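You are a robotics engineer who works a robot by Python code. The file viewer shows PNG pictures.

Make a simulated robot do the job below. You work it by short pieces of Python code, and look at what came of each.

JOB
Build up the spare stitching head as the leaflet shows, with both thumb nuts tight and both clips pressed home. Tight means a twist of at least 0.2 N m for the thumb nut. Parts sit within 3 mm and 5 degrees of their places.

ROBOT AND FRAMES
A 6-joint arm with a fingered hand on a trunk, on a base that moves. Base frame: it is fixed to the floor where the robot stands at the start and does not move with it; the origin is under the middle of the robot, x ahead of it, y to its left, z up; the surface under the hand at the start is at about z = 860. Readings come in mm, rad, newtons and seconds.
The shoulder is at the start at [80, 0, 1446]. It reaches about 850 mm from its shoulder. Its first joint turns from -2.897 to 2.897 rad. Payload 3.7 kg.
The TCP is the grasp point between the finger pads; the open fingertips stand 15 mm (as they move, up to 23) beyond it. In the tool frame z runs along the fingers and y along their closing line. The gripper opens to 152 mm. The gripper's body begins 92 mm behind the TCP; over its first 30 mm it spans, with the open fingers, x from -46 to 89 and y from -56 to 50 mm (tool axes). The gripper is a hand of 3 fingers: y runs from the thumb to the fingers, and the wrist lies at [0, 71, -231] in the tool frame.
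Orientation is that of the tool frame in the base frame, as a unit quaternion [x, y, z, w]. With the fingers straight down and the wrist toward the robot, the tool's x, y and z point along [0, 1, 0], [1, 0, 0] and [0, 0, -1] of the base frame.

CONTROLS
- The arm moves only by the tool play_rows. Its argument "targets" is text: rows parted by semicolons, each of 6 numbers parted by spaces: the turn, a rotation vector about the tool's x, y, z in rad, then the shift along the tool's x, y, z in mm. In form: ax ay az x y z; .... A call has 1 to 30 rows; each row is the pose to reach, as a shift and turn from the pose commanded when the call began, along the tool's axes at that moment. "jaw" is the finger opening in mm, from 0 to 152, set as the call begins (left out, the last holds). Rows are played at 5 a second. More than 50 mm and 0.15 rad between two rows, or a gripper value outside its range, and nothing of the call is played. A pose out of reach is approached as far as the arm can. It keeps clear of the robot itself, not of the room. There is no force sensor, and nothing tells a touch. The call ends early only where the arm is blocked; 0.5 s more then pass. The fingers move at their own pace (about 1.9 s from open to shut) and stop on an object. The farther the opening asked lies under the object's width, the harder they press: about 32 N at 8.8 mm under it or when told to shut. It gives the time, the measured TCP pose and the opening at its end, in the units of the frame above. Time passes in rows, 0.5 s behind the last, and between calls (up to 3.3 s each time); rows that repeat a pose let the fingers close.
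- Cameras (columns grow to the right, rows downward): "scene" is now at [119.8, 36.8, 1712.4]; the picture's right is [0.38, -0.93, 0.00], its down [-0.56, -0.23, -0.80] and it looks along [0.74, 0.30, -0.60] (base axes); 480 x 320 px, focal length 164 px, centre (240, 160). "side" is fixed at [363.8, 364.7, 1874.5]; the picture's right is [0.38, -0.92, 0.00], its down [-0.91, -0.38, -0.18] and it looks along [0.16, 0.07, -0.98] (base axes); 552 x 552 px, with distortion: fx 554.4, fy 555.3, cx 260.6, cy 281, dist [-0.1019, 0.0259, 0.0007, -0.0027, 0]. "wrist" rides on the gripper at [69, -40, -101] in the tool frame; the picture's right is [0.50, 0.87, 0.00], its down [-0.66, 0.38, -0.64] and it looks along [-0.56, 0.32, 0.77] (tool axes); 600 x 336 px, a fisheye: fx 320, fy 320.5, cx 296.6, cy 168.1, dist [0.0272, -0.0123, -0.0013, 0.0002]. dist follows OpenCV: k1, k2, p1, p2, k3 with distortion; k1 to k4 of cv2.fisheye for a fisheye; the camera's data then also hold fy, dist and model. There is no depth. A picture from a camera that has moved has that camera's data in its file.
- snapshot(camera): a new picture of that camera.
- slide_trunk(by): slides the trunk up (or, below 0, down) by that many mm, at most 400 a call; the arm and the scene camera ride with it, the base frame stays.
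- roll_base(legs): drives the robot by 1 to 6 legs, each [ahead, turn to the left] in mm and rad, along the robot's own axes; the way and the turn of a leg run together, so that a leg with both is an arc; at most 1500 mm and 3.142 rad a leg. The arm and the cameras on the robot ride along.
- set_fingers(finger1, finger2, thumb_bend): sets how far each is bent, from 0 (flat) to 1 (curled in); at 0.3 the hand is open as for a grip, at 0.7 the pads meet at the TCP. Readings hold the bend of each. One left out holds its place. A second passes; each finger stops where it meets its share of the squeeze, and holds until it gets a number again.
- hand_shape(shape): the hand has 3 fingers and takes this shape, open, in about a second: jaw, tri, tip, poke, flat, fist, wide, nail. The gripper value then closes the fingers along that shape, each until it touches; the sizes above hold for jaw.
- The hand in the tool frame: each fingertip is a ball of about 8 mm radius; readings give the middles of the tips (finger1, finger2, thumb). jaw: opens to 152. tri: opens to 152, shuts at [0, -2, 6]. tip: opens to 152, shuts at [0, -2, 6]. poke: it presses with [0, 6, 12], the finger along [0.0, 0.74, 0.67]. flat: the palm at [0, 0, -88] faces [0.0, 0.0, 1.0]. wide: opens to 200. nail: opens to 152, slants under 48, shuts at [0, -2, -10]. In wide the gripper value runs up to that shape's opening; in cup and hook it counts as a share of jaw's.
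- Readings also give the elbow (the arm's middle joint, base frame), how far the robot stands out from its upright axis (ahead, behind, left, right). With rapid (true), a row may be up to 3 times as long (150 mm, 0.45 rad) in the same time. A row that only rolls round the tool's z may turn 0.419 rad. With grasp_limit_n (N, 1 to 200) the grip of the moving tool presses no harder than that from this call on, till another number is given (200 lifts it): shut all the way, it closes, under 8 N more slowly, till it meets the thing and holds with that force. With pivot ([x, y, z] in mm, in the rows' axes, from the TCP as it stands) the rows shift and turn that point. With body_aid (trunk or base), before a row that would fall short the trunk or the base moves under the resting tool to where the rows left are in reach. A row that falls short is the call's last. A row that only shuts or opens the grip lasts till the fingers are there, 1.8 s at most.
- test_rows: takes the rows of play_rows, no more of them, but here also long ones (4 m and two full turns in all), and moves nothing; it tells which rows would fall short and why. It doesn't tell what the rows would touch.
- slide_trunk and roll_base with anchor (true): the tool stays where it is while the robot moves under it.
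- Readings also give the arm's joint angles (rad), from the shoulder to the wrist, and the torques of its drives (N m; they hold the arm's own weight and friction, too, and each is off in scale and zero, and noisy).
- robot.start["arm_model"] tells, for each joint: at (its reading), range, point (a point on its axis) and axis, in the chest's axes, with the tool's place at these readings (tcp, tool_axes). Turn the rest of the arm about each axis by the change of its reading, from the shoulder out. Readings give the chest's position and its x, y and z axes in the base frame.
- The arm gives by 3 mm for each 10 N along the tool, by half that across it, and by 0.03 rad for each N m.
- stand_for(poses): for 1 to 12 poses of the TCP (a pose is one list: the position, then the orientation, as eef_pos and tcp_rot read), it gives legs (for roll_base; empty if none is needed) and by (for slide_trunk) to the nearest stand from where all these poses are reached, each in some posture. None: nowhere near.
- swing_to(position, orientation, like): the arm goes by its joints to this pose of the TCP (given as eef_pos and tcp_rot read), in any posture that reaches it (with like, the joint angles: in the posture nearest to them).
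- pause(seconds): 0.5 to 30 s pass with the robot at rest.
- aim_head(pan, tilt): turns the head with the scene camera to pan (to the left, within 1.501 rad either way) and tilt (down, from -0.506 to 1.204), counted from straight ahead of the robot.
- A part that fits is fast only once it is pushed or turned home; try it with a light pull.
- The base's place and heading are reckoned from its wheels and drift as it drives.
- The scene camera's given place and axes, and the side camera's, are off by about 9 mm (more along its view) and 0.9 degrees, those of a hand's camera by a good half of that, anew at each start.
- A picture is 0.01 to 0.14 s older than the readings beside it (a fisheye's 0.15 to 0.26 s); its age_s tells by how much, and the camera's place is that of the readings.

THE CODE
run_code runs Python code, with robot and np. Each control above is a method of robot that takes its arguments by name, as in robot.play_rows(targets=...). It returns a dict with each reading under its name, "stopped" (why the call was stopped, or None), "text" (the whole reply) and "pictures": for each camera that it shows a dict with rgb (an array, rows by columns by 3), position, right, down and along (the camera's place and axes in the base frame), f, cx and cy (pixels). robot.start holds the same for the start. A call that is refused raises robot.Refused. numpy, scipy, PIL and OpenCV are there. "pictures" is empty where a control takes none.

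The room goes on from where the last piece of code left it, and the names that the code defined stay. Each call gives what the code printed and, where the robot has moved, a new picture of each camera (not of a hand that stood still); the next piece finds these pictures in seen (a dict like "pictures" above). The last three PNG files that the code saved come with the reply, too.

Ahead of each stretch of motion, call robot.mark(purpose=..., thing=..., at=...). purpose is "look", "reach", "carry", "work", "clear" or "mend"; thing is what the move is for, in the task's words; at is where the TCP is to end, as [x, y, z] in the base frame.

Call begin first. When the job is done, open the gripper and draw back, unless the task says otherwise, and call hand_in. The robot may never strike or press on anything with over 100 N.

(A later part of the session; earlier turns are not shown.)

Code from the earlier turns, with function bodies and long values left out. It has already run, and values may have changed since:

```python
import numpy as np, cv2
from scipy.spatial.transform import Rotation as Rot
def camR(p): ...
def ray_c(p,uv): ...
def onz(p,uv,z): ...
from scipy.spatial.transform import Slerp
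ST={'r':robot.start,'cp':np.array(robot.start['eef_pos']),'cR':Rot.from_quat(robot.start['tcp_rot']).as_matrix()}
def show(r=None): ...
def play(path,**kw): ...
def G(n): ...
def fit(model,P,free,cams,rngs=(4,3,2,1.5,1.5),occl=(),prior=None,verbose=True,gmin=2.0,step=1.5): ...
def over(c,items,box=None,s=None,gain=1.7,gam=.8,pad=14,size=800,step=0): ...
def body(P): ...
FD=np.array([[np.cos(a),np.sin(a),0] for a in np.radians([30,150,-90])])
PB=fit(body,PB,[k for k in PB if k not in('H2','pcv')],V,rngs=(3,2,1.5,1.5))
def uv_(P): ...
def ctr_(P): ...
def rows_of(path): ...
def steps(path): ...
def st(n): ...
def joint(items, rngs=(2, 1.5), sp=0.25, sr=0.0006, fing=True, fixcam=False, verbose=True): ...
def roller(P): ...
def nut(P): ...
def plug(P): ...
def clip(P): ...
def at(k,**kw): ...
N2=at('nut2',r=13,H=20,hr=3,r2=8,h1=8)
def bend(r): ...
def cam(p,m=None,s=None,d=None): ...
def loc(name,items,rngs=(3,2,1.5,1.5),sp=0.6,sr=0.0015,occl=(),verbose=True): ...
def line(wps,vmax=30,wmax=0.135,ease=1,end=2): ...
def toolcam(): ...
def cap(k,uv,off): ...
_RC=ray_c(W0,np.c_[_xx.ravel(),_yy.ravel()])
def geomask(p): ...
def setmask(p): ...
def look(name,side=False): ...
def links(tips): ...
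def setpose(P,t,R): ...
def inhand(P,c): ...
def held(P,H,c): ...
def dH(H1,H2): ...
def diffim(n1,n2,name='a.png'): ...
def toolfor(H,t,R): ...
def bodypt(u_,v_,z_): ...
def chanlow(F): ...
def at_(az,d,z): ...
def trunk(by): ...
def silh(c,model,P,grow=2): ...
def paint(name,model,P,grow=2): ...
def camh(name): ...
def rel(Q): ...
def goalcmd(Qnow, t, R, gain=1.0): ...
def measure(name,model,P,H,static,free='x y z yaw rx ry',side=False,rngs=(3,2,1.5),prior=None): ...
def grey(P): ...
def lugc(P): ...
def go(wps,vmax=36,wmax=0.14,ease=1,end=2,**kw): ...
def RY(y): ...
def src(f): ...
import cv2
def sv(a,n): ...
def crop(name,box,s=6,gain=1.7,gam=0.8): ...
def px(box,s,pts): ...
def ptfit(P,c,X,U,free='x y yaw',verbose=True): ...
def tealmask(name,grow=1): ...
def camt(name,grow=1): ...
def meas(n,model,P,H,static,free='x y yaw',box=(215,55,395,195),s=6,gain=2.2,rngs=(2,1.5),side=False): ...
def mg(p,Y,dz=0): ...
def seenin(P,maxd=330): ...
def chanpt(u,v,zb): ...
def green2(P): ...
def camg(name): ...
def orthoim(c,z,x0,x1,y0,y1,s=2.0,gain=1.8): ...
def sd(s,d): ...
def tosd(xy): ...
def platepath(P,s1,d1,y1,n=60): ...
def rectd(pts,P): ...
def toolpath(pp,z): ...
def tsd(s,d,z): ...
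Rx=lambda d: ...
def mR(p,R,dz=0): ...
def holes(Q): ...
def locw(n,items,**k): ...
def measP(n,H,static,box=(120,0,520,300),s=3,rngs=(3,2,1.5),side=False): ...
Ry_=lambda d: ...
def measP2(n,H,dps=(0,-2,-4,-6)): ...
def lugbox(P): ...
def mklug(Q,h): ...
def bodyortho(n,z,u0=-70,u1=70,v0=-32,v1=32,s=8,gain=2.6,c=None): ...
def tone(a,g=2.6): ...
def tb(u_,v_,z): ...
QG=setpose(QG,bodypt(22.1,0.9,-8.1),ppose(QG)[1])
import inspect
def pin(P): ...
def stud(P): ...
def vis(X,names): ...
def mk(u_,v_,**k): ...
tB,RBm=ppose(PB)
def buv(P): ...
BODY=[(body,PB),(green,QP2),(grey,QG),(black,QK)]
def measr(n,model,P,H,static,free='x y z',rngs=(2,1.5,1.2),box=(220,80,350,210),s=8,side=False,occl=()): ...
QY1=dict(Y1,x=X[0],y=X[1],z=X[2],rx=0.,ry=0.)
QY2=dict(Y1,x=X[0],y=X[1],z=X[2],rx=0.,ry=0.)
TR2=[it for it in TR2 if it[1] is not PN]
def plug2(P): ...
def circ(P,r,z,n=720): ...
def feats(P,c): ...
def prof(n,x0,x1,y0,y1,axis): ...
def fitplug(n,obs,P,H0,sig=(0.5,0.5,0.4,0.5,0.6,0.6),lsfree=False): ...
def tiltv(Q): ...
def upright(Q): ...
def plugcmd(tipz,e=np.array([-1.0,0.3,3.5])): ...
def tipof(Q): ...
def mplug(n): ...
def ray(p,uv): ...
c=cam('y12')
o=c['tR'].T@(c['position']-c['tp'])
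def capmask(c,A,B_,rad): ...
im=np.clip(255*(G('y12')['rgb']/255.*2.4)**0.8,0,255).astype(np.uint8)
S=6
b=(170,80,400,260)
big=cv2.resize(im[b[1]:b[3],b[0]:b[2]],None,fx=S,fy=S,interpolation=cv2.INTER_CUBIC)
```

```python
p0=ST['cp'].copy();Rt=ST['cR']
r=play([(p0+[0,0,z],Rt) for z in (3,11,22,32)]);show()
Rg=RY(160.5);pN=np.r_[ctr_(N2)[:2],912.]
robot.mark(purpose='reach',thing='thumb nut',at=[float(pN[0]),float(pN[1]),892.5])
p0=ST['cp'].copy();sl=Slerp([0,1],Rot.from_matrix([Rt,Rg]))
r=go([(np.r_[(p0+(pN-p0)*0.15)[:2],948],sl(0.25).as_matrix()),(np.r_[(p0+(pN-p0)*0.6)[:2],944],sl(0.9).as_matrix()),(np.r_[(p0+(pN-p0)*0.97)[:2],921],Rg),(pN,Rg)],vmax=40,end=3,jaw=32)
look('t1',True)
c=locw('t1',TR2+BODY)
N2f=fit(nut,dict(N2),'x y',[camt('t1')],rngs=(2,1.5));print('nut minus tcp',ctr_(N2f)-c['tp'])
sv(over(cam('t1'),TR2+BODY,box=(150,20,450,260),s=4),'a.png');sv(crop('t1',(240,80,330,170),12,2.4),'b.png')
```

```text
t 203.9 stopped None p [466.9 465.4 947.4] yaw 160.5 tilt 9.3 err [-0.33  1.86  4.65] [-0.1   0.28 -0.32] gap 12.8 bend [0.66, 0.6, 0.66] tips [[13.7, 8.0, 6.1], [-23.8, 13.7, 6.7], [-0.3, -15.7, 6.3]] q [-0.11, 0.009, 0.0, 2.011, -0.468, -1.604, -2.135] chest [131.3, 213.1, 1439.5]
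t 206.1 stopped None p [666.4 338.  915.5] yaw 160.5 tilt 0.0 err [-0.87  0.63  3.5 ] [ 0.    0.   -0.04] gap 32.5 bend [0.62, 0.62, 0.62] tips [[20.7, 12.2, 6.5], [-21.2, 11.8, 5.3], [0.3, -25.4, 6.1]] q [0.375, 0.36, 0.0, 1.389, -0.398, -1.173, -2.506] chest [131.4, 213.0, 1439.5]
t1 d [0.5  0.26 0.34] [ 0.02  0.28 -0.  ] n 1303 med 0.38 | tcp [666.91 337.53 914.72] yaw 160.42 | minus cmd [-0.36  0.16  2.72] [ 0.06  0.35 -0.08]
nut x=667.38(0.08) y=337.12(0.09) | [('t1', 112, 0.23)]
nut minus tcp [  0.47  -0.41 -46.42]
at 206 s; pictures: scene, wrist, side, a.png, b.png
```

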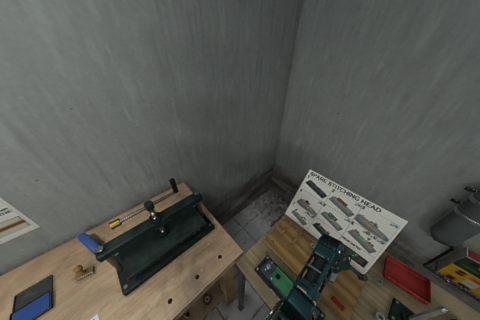

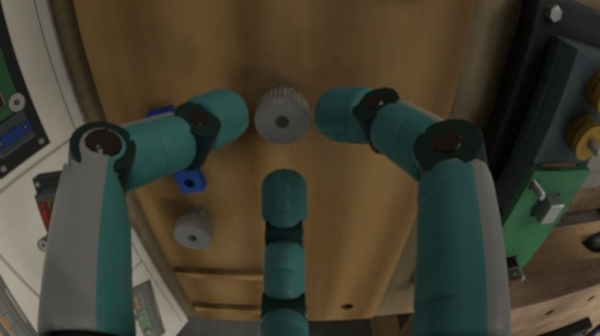

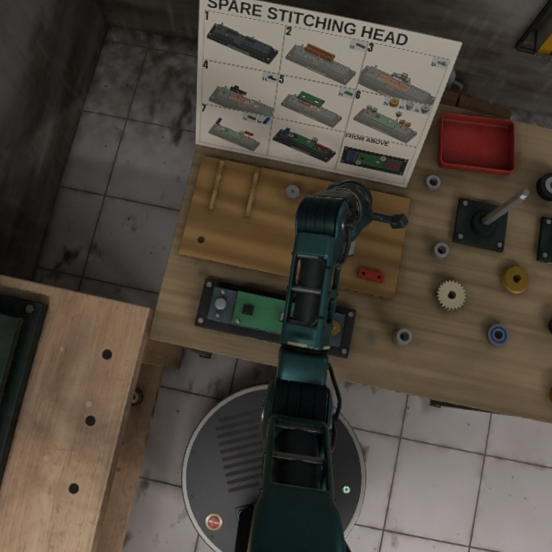

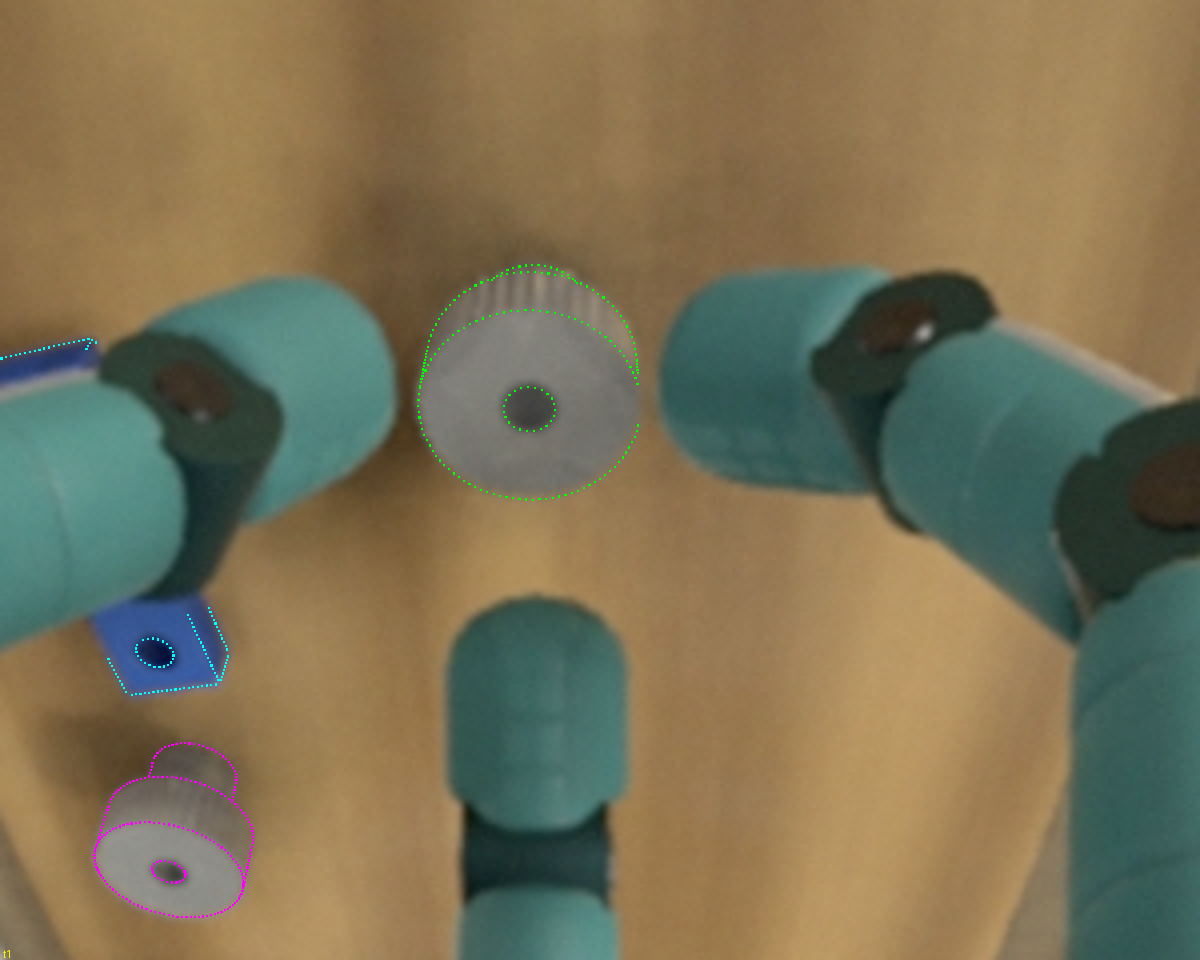

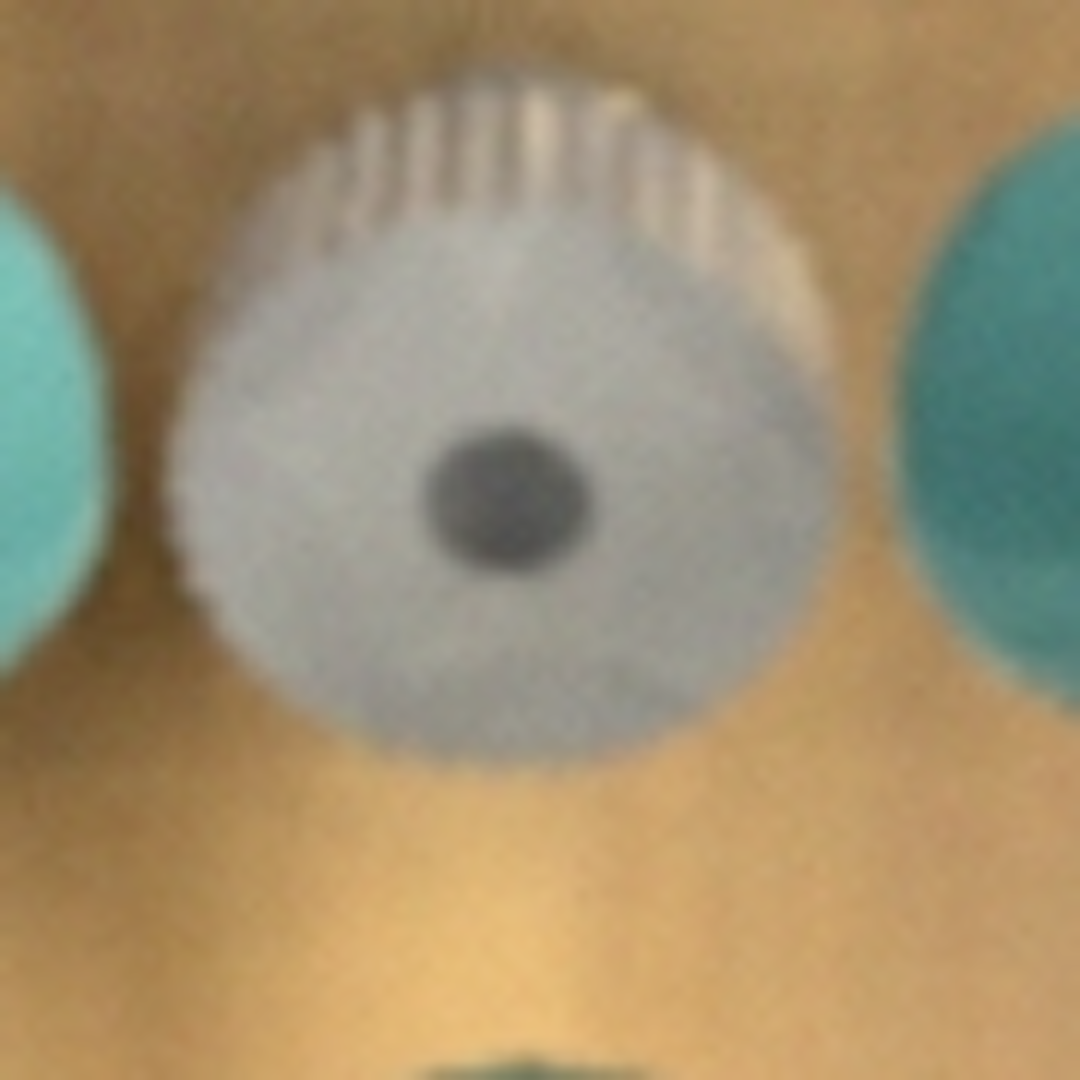

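```python
N2.update(x=N2f['x'],y=N2f['y'])
p=ST['cp']+np.r_[(ctr_(N2)-c['tp'])[:2]+[0.3,0.0],0];p[2]=892.6-3.7
r=go([(p,ST['cR'])],vmax=11,end=2)
look('t2');c=locw('t2',TR2+BODY)
N2f=fit(nut,dict(N2),'x y H h1 r r2 hr',[camt('t1'),camt('t2'),camt('y13'),camt('y16'),camt('y8')],rngs=(2,1.5));print('nut minus tcp',ctr_(N2f)-c['tp'])
sv(over(camt('t2'),[(nut,N2f)],box=(220,80,350,210),s=8),'a.png')
```

```text
t 207.1 stopped None p [667.  337.7 893.9] yaw 160.5 tilt 0.0 err [-1.04  0.75  5.  ] [ 0.    0.   -0.04] gap 32.5 bend [0.62, 0.62, 0.62] tips [[20.7, 12.2, 6.5], [-21.2, 11.8, 5.3], [0.3, -25.4, 6.1]] q [0.377, 0.361, 0.0, 1.307, -0.412, -1.094, -2.473] chest [131.4, 213.1, 1439.5]
t2 d [-0.71 -0.3   0.4 ] [ 0.2   0.17 -0.03] n 1175 med 0.34 | tcp [666.99 336.74 893.9 ] yaw 160.36 | minus cmd [-1.05 -0.22  5.  ] [ 0.04  0.22 -0.14]
nut x=667.35(0.05) y=337.38(0.06) H=22.46(0.07) h1=12.59(0.11) r=12.73(0.04) r2=7.92(0.10) hr=3.15(0.06) | [('t1', 111, 0.25), ('t2', 105, 0.26), ('y13', 126, 0.14), ('y16', 110, 0.17), ('y8', 132, 0.17)]
nut minus tcp [  0.36   0.64 -25.6 ]
at 207 s; pictures: scene, wrist, side, a.png
```

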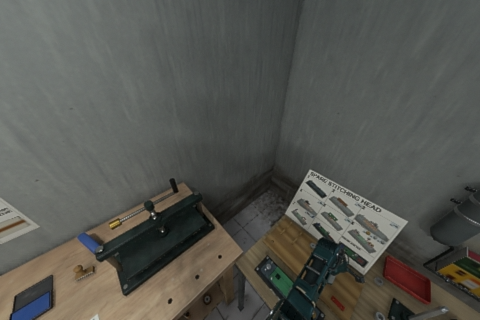

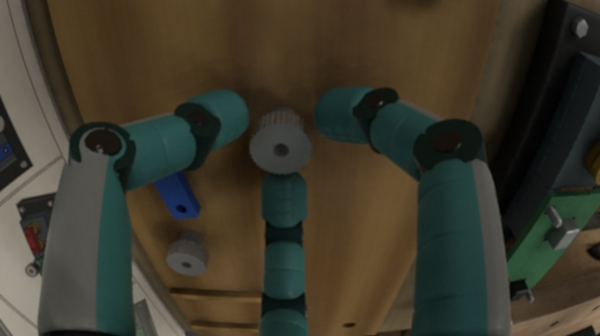

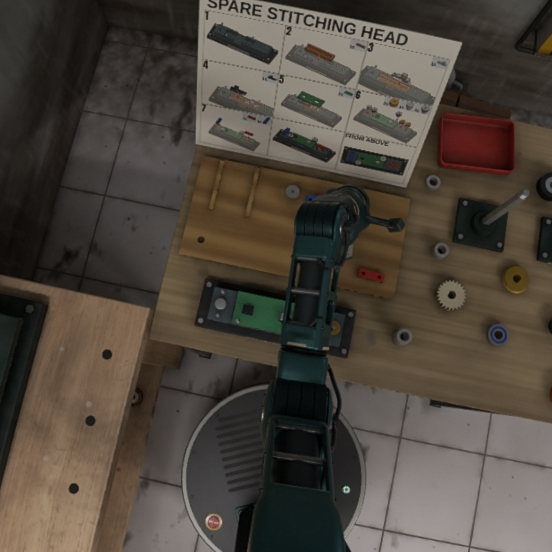

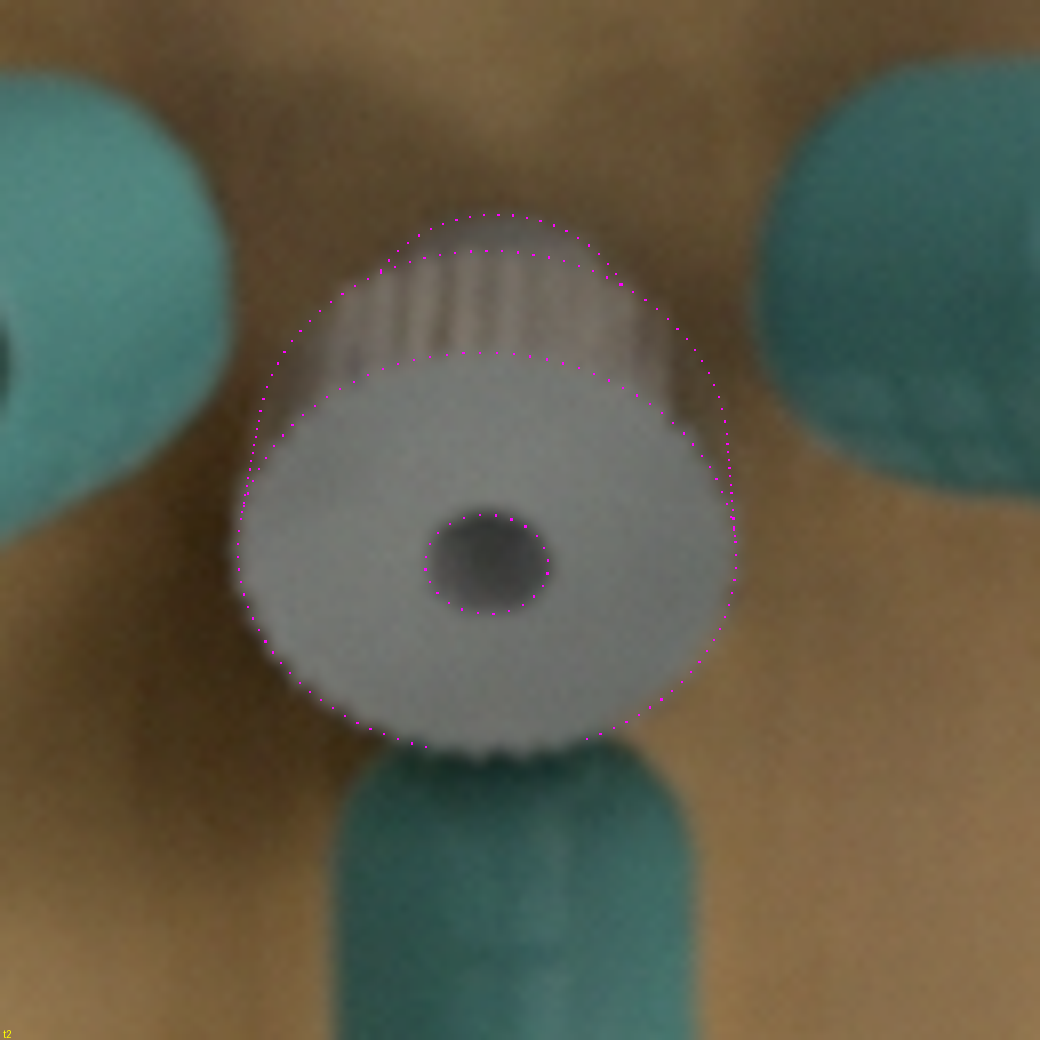

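```python
N2.update(N2f)
p=ST['cp']+[0.3,0.4,-1.0]
r=play([(p,ST['cR'])]);r=play([(p,ST['cR'])],jaw=6,grasp_limit_n=15);show()
look('t3')
TR2=[it for it in TR2 if it[1] is not N2]
paint('t3',nut,N2,4)
c=locw('t3',TR2+BODY);ct=camt('t3')
NM=dict(N2,z=868.6,H=N2['H']-0.3,h1=N2['h1']-0.3,rx=0.,ry=0.)
Qt=fit(nut,dict(NM),'x y z',[ct],rngs=(3,2,1.5));Ht=inhand(Qt,ct);print(Ht[0])
pg=bodypt(50.5,23.55,0)
robot.mark(purpose='carry',thing='thumb nut',at=[float(pg[0]),float(pg[1]),935.])
p0=ST['cp'].copy()
r=play([(p0+[0,0,z],ST['cR']) for z in (3,8,14,19,22)]);show()
Q,Qf,ct=measr('t4',nut,Qt,Ht,TR2+BODY,free='x y z rx ry')
```

```text
t 208.6 stopped None p [666.1 337.1 892. ] yaw 160.5 tilt 0.0 err [-2.24 -0.25  4.1 ] [ 0.    0.   -0.04] gap 24.0 bend [0.65, 0.65, 0.64] tips [[16.3, 8.6, 5.2], [-15.4, 8.4, 4.7], [0.0, -18.0, 4.8]] q [0.375, 0.36, 0.0, 1.304, -0.414, -1.093, -2.47] chest [131.8, 213.2, 1439.5]
t3 d [-1.11  0.16 -0.92] [0.08 0.19 0.12] n 1066 med 0.34 | tcp [666.7  337.19 890.91] yaw 160.42 | minus cmd [-1.64 -0.16  3.01] [ 0.02  0.24 -0.08]
nut x=666.16(0.08) y=336.65(0.30) z=869.39(0.43) | [('t3', 74, 0.15)]
[ 0.67  0.24 21.52]
t 210.0 stopped None p [666.  337.1 914.4] yaw 160.5 tilt 0.0 err [-2.34 -0.25  4.5 ] [ 0.    0.   -0.04] gap 24.0 bend [0.65, 0.65, 0.64] tips [[16.3, 8.6, 5.2], [-15.4, 8.4, 4.7], [0.0, -18.0, 4.8]] q [0.377, 0.36, 0.0, 1.389, -0.398, -1.169, -2.508] chest [131.4, 213.1, 1439.5]
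t4 d [ 0.64  0.03 -1.39] [0.08 0.13 0.09] n 1203 med 0.34 | tcp [666.84 336.89 912.58] yaw 160.42 | minus cmd [-1.5  -0.46  2.68] [ 0.05  0.23 -0.08]
as held [ 84.65 173.52  -5.31]
nut x=666.28(0.19) y=336.62(0.35) z=891.16(0.47) rx=0.15(0.48) ry=-0.15(0.58) | [('t4', 68, 0.15)]
fit [ 84.39 173.54  -5.22] slip (array([-0.03,  0.26,  0.1 ]), array([ 0.13, -0.13,  0.  ]))
at 210 s; pictures: scene, wrist, side, a.png, b.png
```

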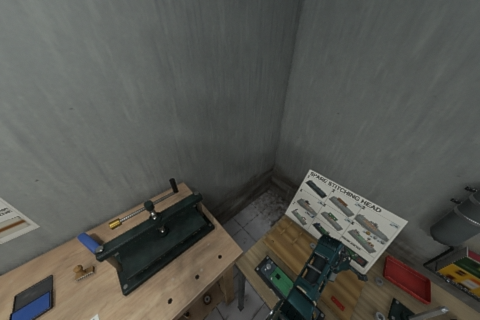

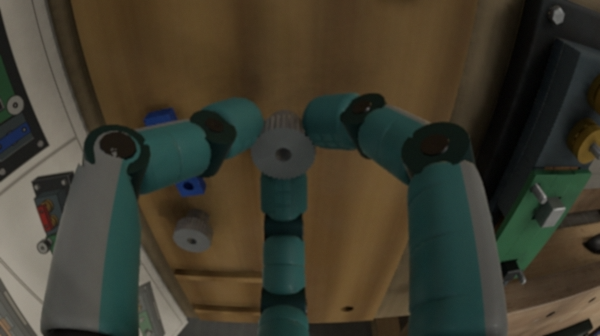

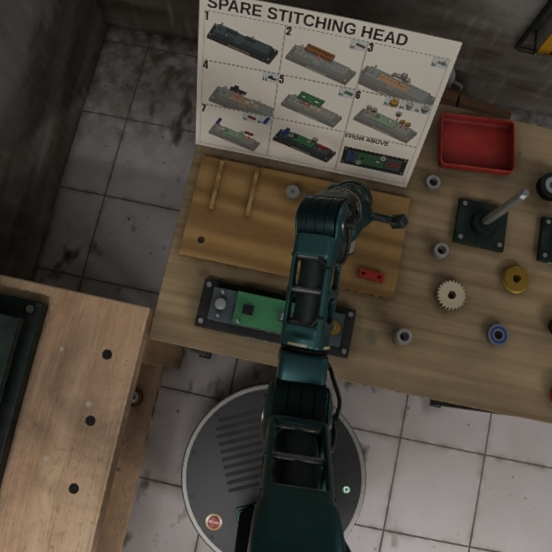

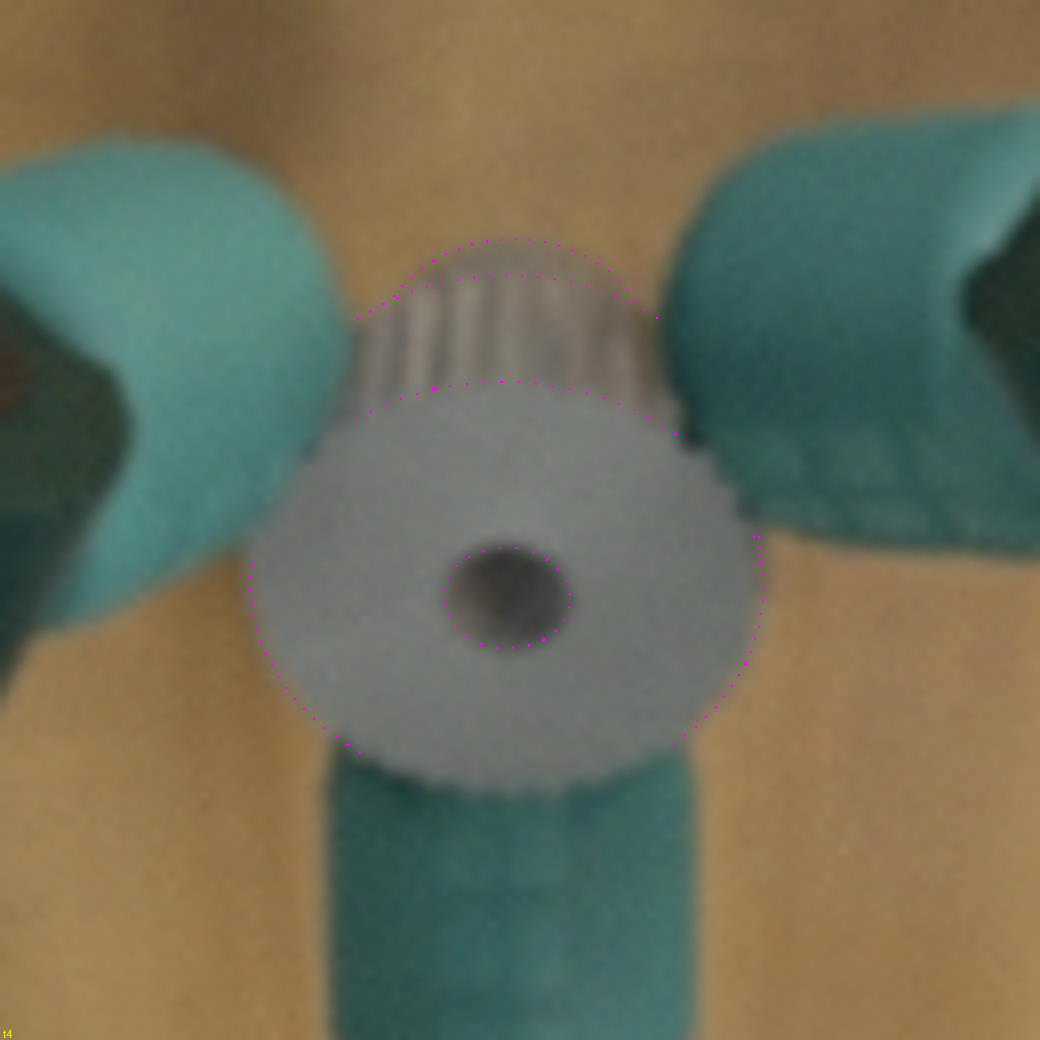

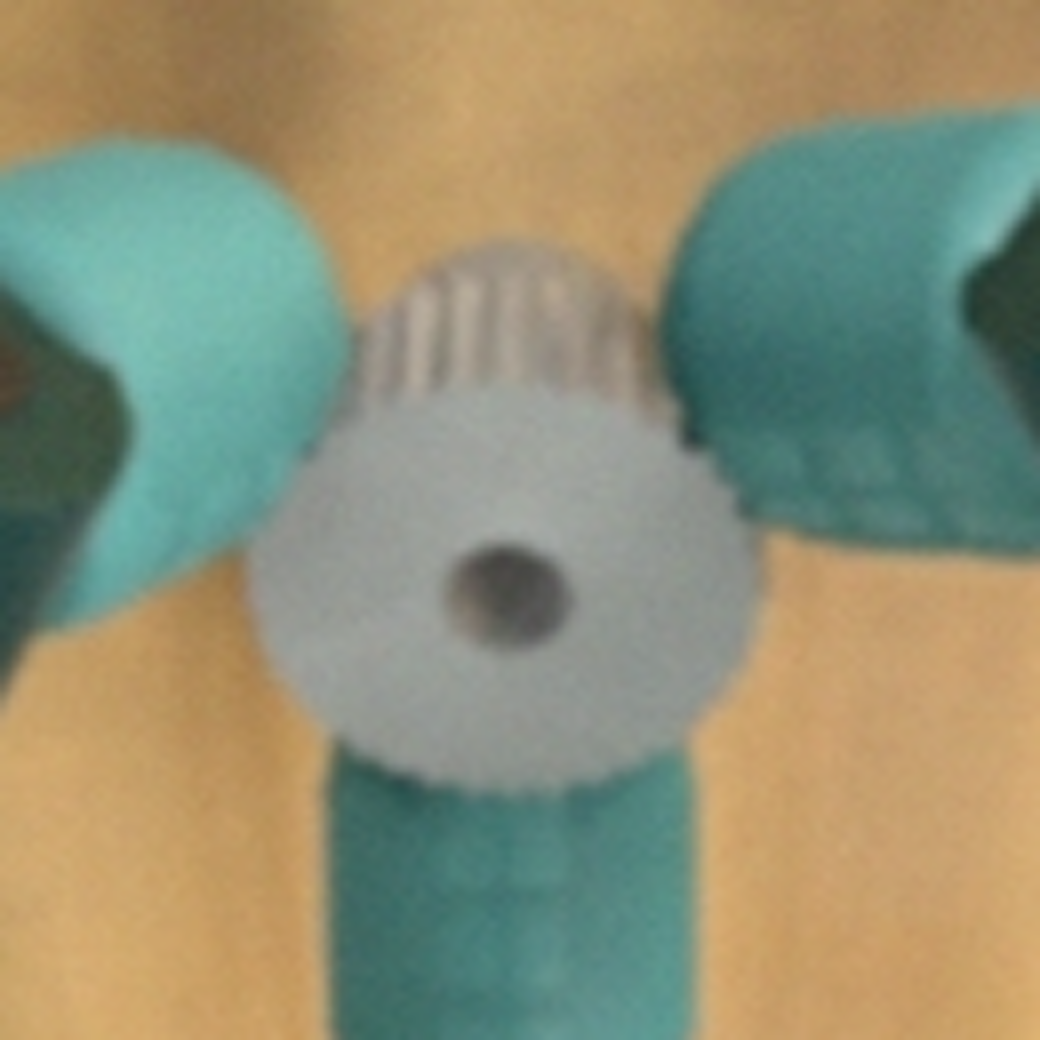

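```python
Ht=((Ht[0]+inhand(Qf,ct)[0])/2,Ht[1])
Rg=RY(174);pt=bodypt(50.5,23.55,23.5)-Rg@Ht[0]-np.array([-1.1,0.3,4.6])
p0=ST['cp'].copy()
r=go([(p0+(pt-p0)*0.08+[0,0,12],RY(161.5)),(np.r_[(p0+(pt-p0)*0.45)[:2],942],RY(167)),(np.r_[(p0+(pt-p0)*0.9)[:2],944],Rg),(pt,Rg)],vmax=32,ease=1,end=3)
Q,Qf,ct=measr('t5',nut,Qt,Ht,BODY+TR2,box=(200,20,380,200),s=6,free='x y')
```

```text
t 212.1 stopped None p [512.7 342.2 941.9] yaw 174.2 tilt 0.2 err [-1.37 -0.58  5.15] [-0.17 -0.15  0.16] gap 24.3 bend [0.65, 0.65, 0.64] tips [[16.3, 8.6, 5.2], [-15.4, 8.4, 4.7], [0.0, -18.0, 4.8]] q [0.267, -0.073, 0.0, 2.061, -0.298, -1.351, -2.716] chest [131.0, 213.0, 1439.5]
t5 d [-0.69  1.05  1.76] [-0.11  0.1   0.18] n 1196 med 0.32 | tcp [513.6  341.96 941.54] yaw 174.10 | minus cmd [-0.47 -0.82  4.79] [-0.3  -0.03  0.1 ]
as held [51.83 23.96 23.69]
nut x=513.27(0.08) y=341.46(0.07) | [('t5', 53, 0.15)]
fit [51.7  23.98 23.69] slip (array([0.03, 0.13, 0.  ]), array([ 0., -0., -0.]))
at 212 s; pictures: scene, wrist, side, a.png, b.png
```

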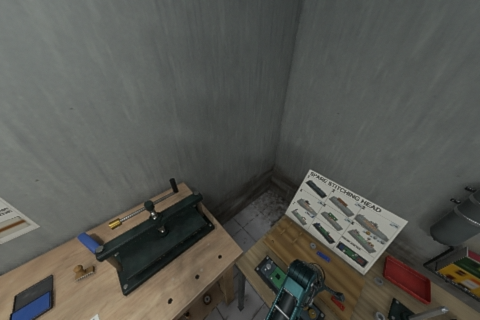

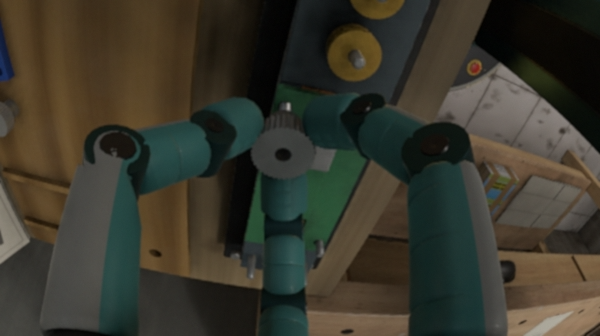

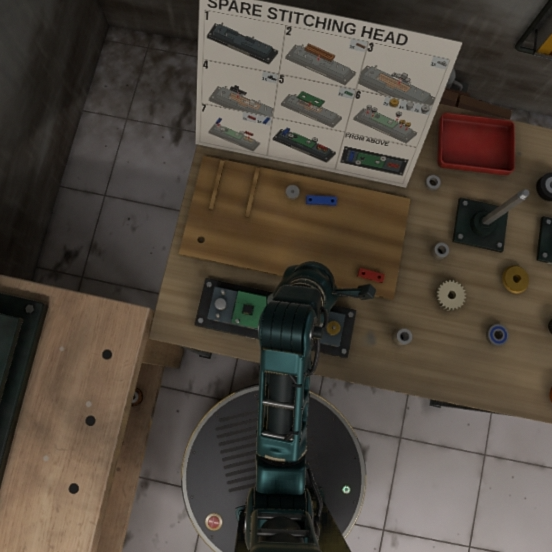

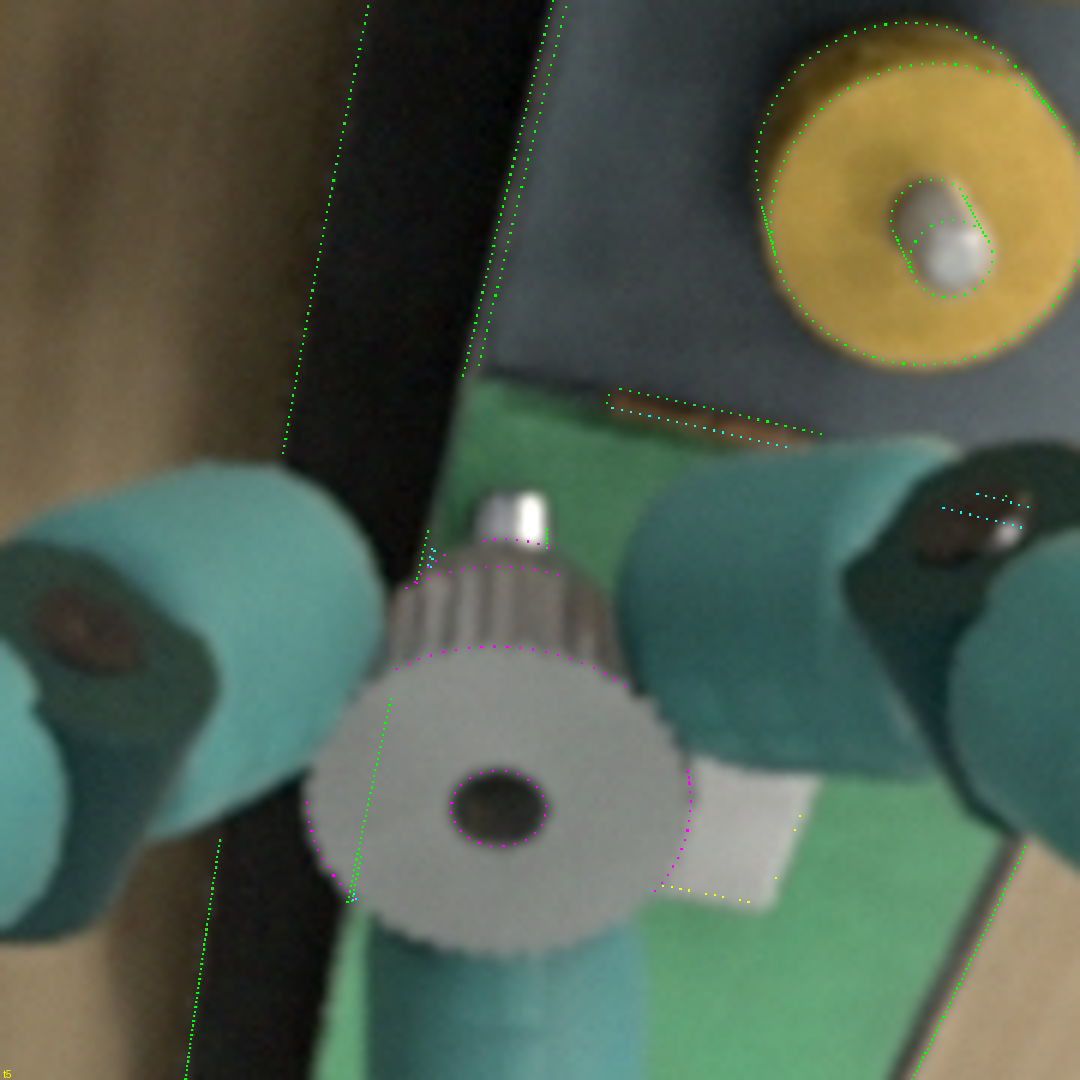

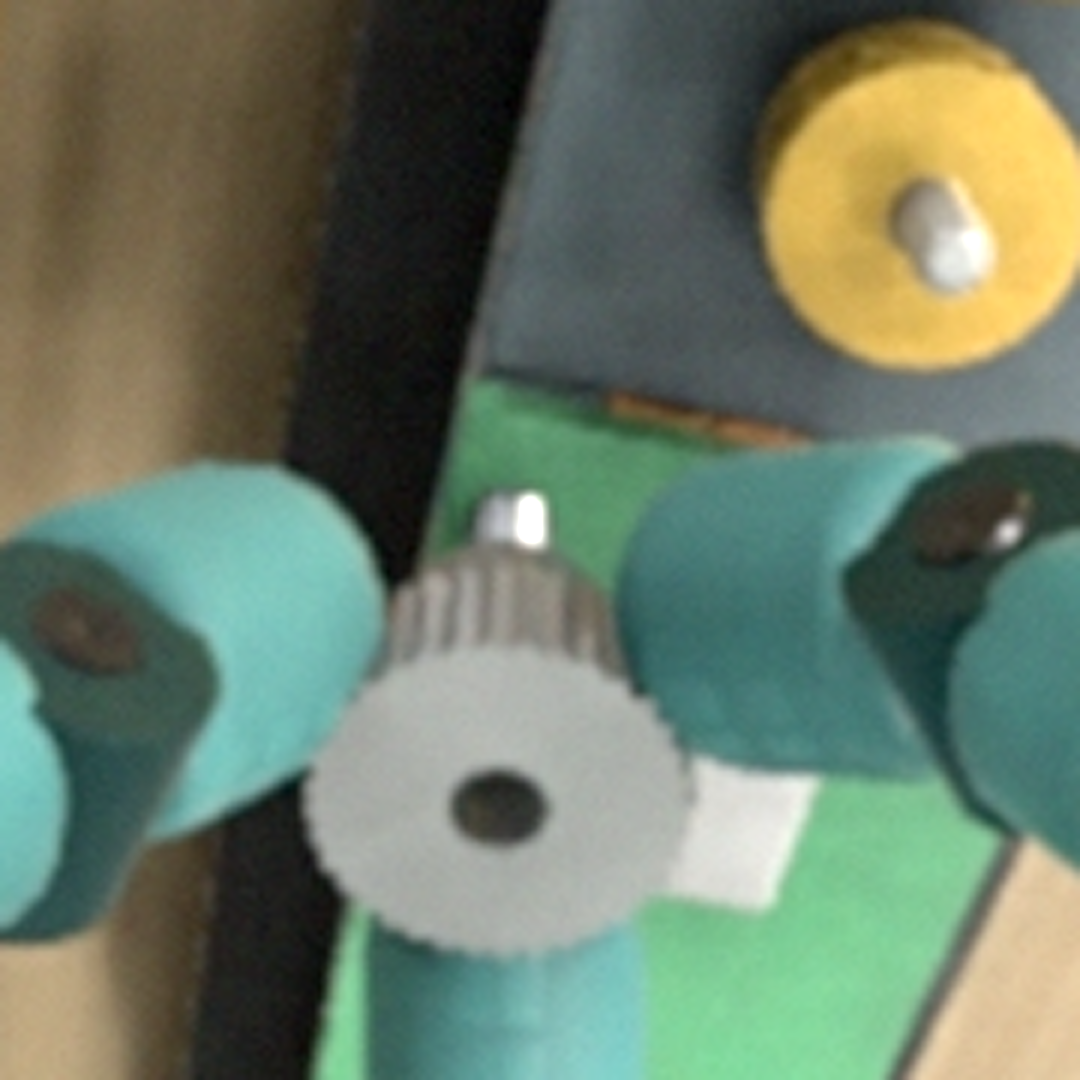

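```python
d=np.array([50.5,23.55,17.8])-rel(Qf)[0]
p=ST['cp']+RBm@d;p0=ST['cp'].copy()
r=play([(p0+(p-p0)*s,ST['cR']) for s in (0.5,0.87,1.0)]);show()
Q,Qf,ct=measr('t6',nut,Qt,Ht,BODY+TR2,box=(200,20,380,200),s=6,free='x y')
ct2=camt('t6');sv(over(ct2,[(nut,Qf),(stud,mk(50.5,23.55,r=2.9,h=15.6,z0=4.5))],box=(260,90,310,140),s=20),'c.png')
```

```text
t 212.8 stopped None p [512.3 345.  934.3] yaw 174.1 tilt 0.3 err [-1.13  1.13  3.44] [-0.25 -0.07  0.09] gap 24.3 bend [0.65, 0.65, 0.64] tips [[16.3, 8.6, 5.2], [-15.4, 8.4, 4.7], [0.0, -18.0, 4.8]] q [0.262, -0.079, 0.0, 2.044, -0.304, -1.333, -2.702] chest [131.5, 213.1, 1439.5]
t6 d [-1.18 -1.05  3.22] [-0.06  0.1   0.25] n 1154 med 0.31 | tcp [512.43 342.79 937.26] yaw 174.07 | minus cmd [-1.   -1.08  6.4 ] [-0.31  0.03  0.07]
as held [50.79 22.93 19.41]
nut x=512.04(0.08) y=342.30(0.07) | [('t6', 53, 0.15)]
fit [50.64 22.92 19.41] slip (array([0.  , 0.15, 0.  ]), array([-0.,  0., -0.]))
at 213 s; pictures: scene, wrist, side, a.png, b.png, c.png
```

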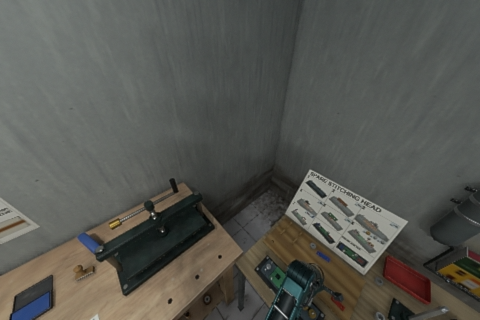

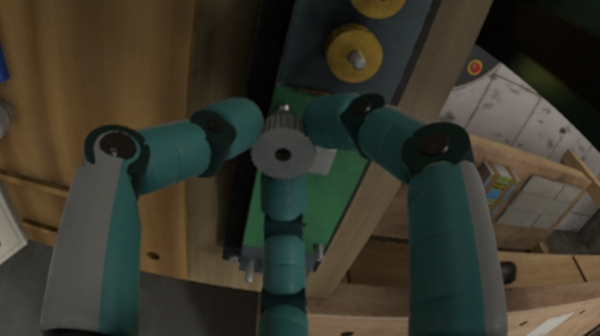

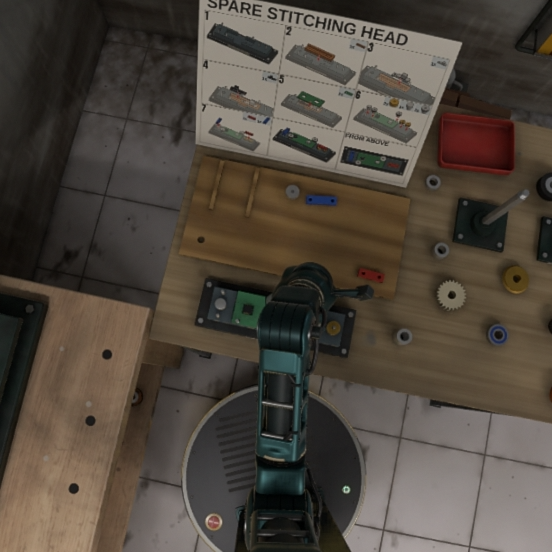

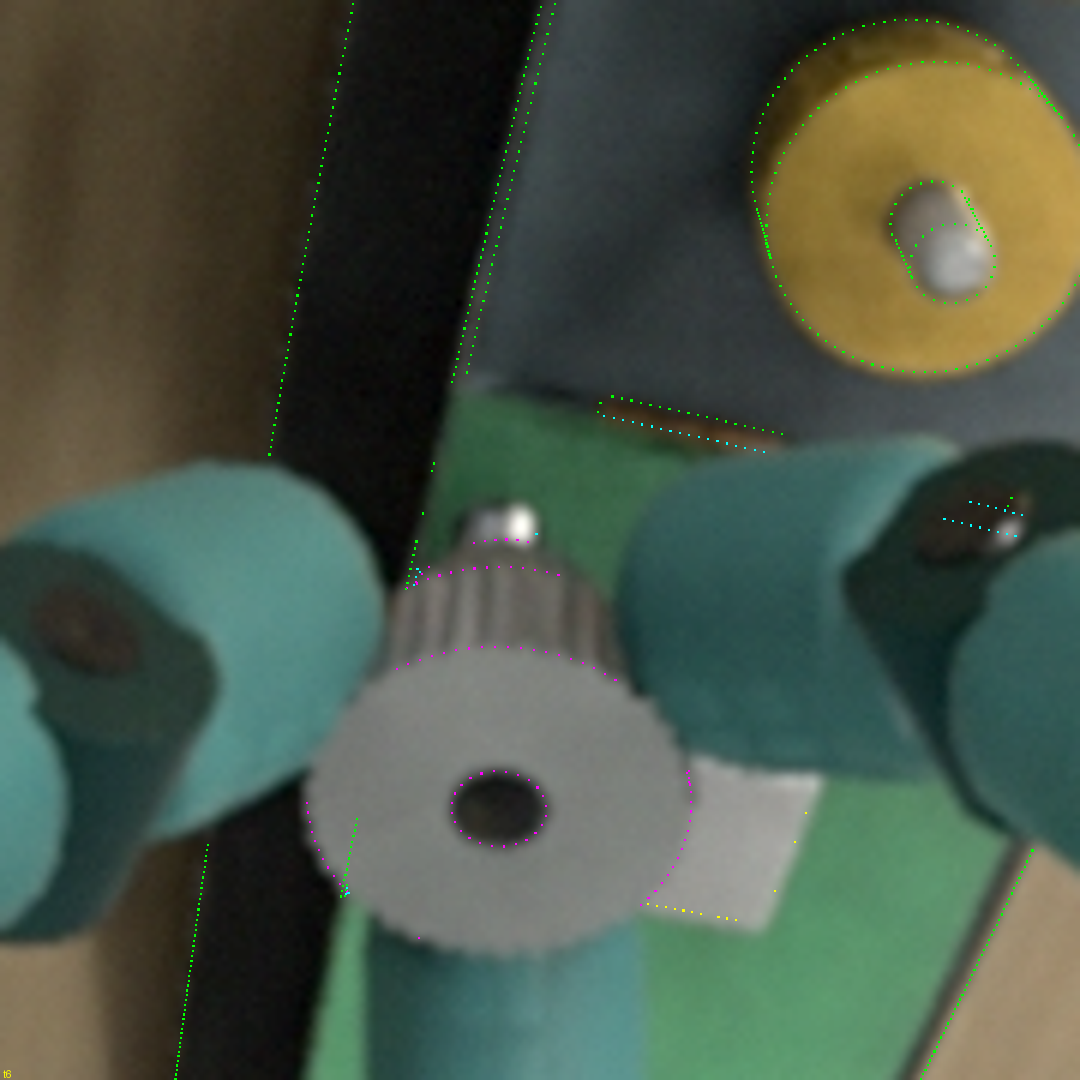

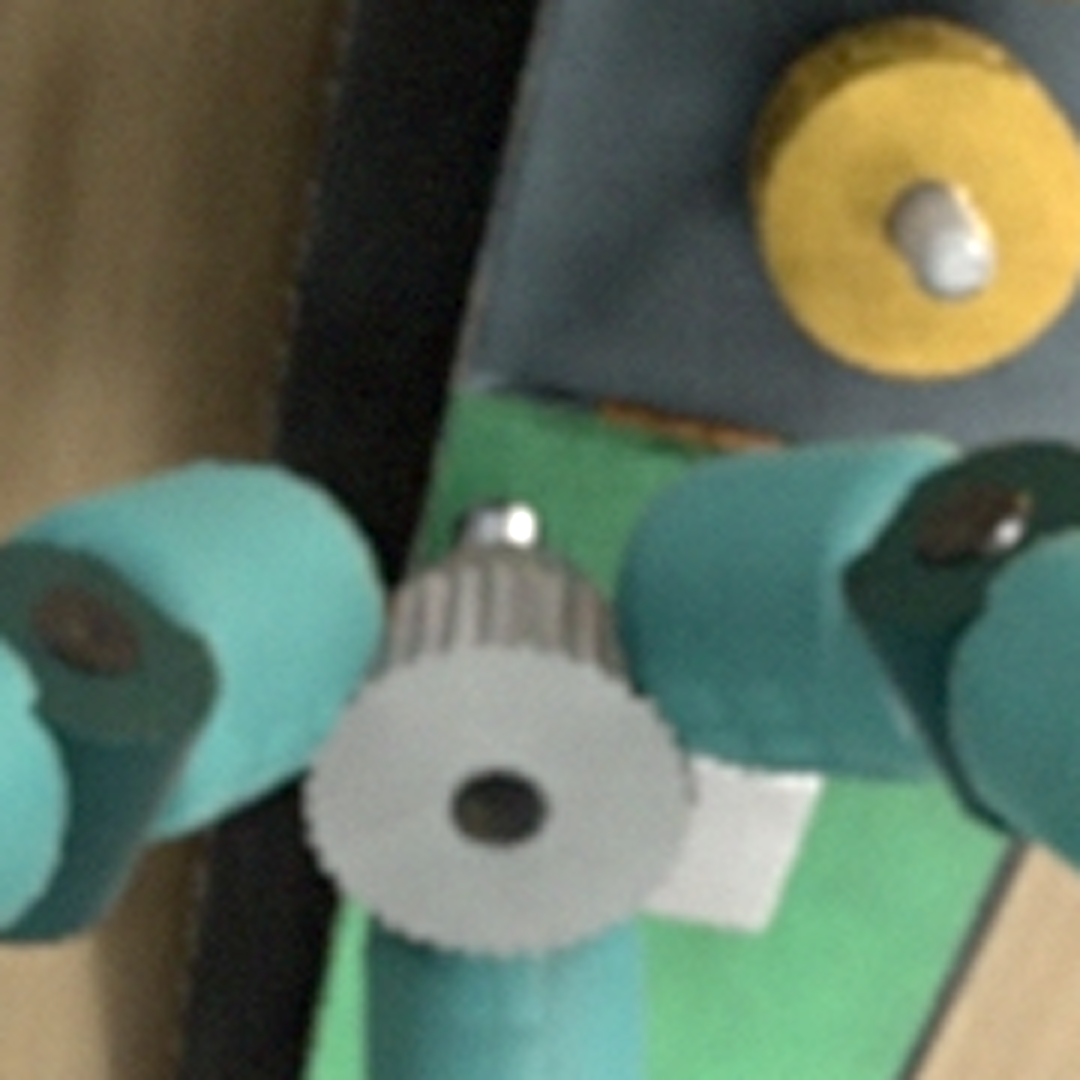

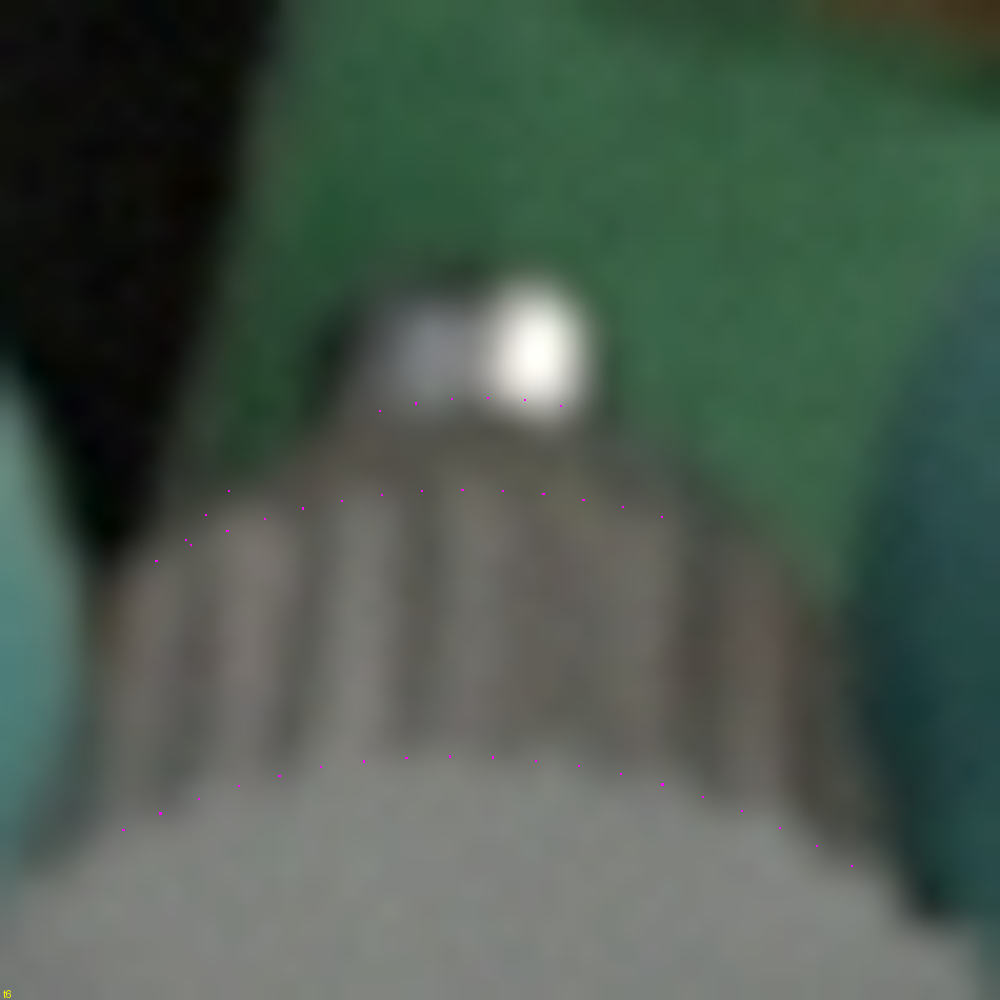

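```python
Q,Qf,ct=measr('t7',nut,Qt,Ht,BODY+TR2,box=(200,20,380,200),s=6,free='x y')
print(G('t7')['last']['eef_pos'],G('t6')['last']['eef_pos'])
for nm,items,oc in [('body',[(body,PB)],BODY[1:]),('rollers',[(roller,QY1),(roller,QY2),(grey,QG)],[BODY[0],BODY[1]]),('body+tray',[(body,PB)]+TR2,BODY[1:]),('green',[BODY[1]],[BODY[0]]+BODY[2:]),('all',TR2+BODY,[])]:
    c=locw('t7',items,occl=oc);Q=held(Qt,Ht,c);print('   ',nm,np.round(rel(Q)[0],2))
sv(over(cam('t7'),TR2+BODY,box=(0,0,600,336),s=2.4),'a.png')
```

```text
t7 d [-1.18 -1.04  3.22] [-0.06  0.1   0.24] n 1160 med 0.32 | tcp [512.43 342.81 937.25] yaw 174.07 | minus cmd [-1.   -1.07  6.39] [-0.32  0.03  0.07]
as held [50.78 22.94 19.4 ]
nut x=512.07(0.08) y=342.30(0.08) | [('t7', 54, 0.16)]
fit [50.65 22.95 19.4 ] slip (array([0.03, 0.13, 0.  ]), array([ 0., -0.,  0.]))
[512.3, 345.0, 934.3] [512.3, 345.0, 934.3]
t7 d [-0.56 -2.12  3.84] [-0.02  0.27  0.32] n 578 med 0.23 | tcp [513.05 341.73 937.88] yaw 174.14 | minus cmd [-0.38 -2.15  7.02] [-0.28  0.2   0.14]
    body [51.93 23.29 20.03]
t7 d [-1.62 -0.79  1.45] [-0.01  0.    0.04] n 125 med 0.20 | tcp [511.99 343.06 935.48] yaw 173.87 | minus cmd [-1.44 -0.82  4.62] [-0.27 -0.07 -0.13]
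    rollers [50.44 22.59 17.63]
t7 d [-0.72 -1.28  3.83] [-0.09  0.26  0.32] n 845 med 0.24 | tcp [512.89 342.56 937.87] yaw 174.15 | minus cmd [-0.54 -1.31  7.  ] [-0.35  0.19  0.15]
    body+tray [51.11 23.28 20.02]
t7 d [-2.53  1.3  -2.68] [-0.02 -0.05 -0.05] n 196 med 0.15 | tcp [511.08 345.15 931.36] yaw 173.77 | minus cmd [-2.35  1.28  0.5 ] [-0.28 -0.12 -0.23]
    green [48.22 22.09 13.51]
t7 d [-1.18 -1.04  3.22] [-0.06  0.1   0.24] n 1160 med 0.32 | tcp [512.43 342.81 937.25] yaw 174.07 | minus cmd [-1.   -1.07  6.39] [-0.32  0.03  0.07]
    all [50.78 22.94 19.4 ]
at 213 s; pictures: b.png, a.png
```

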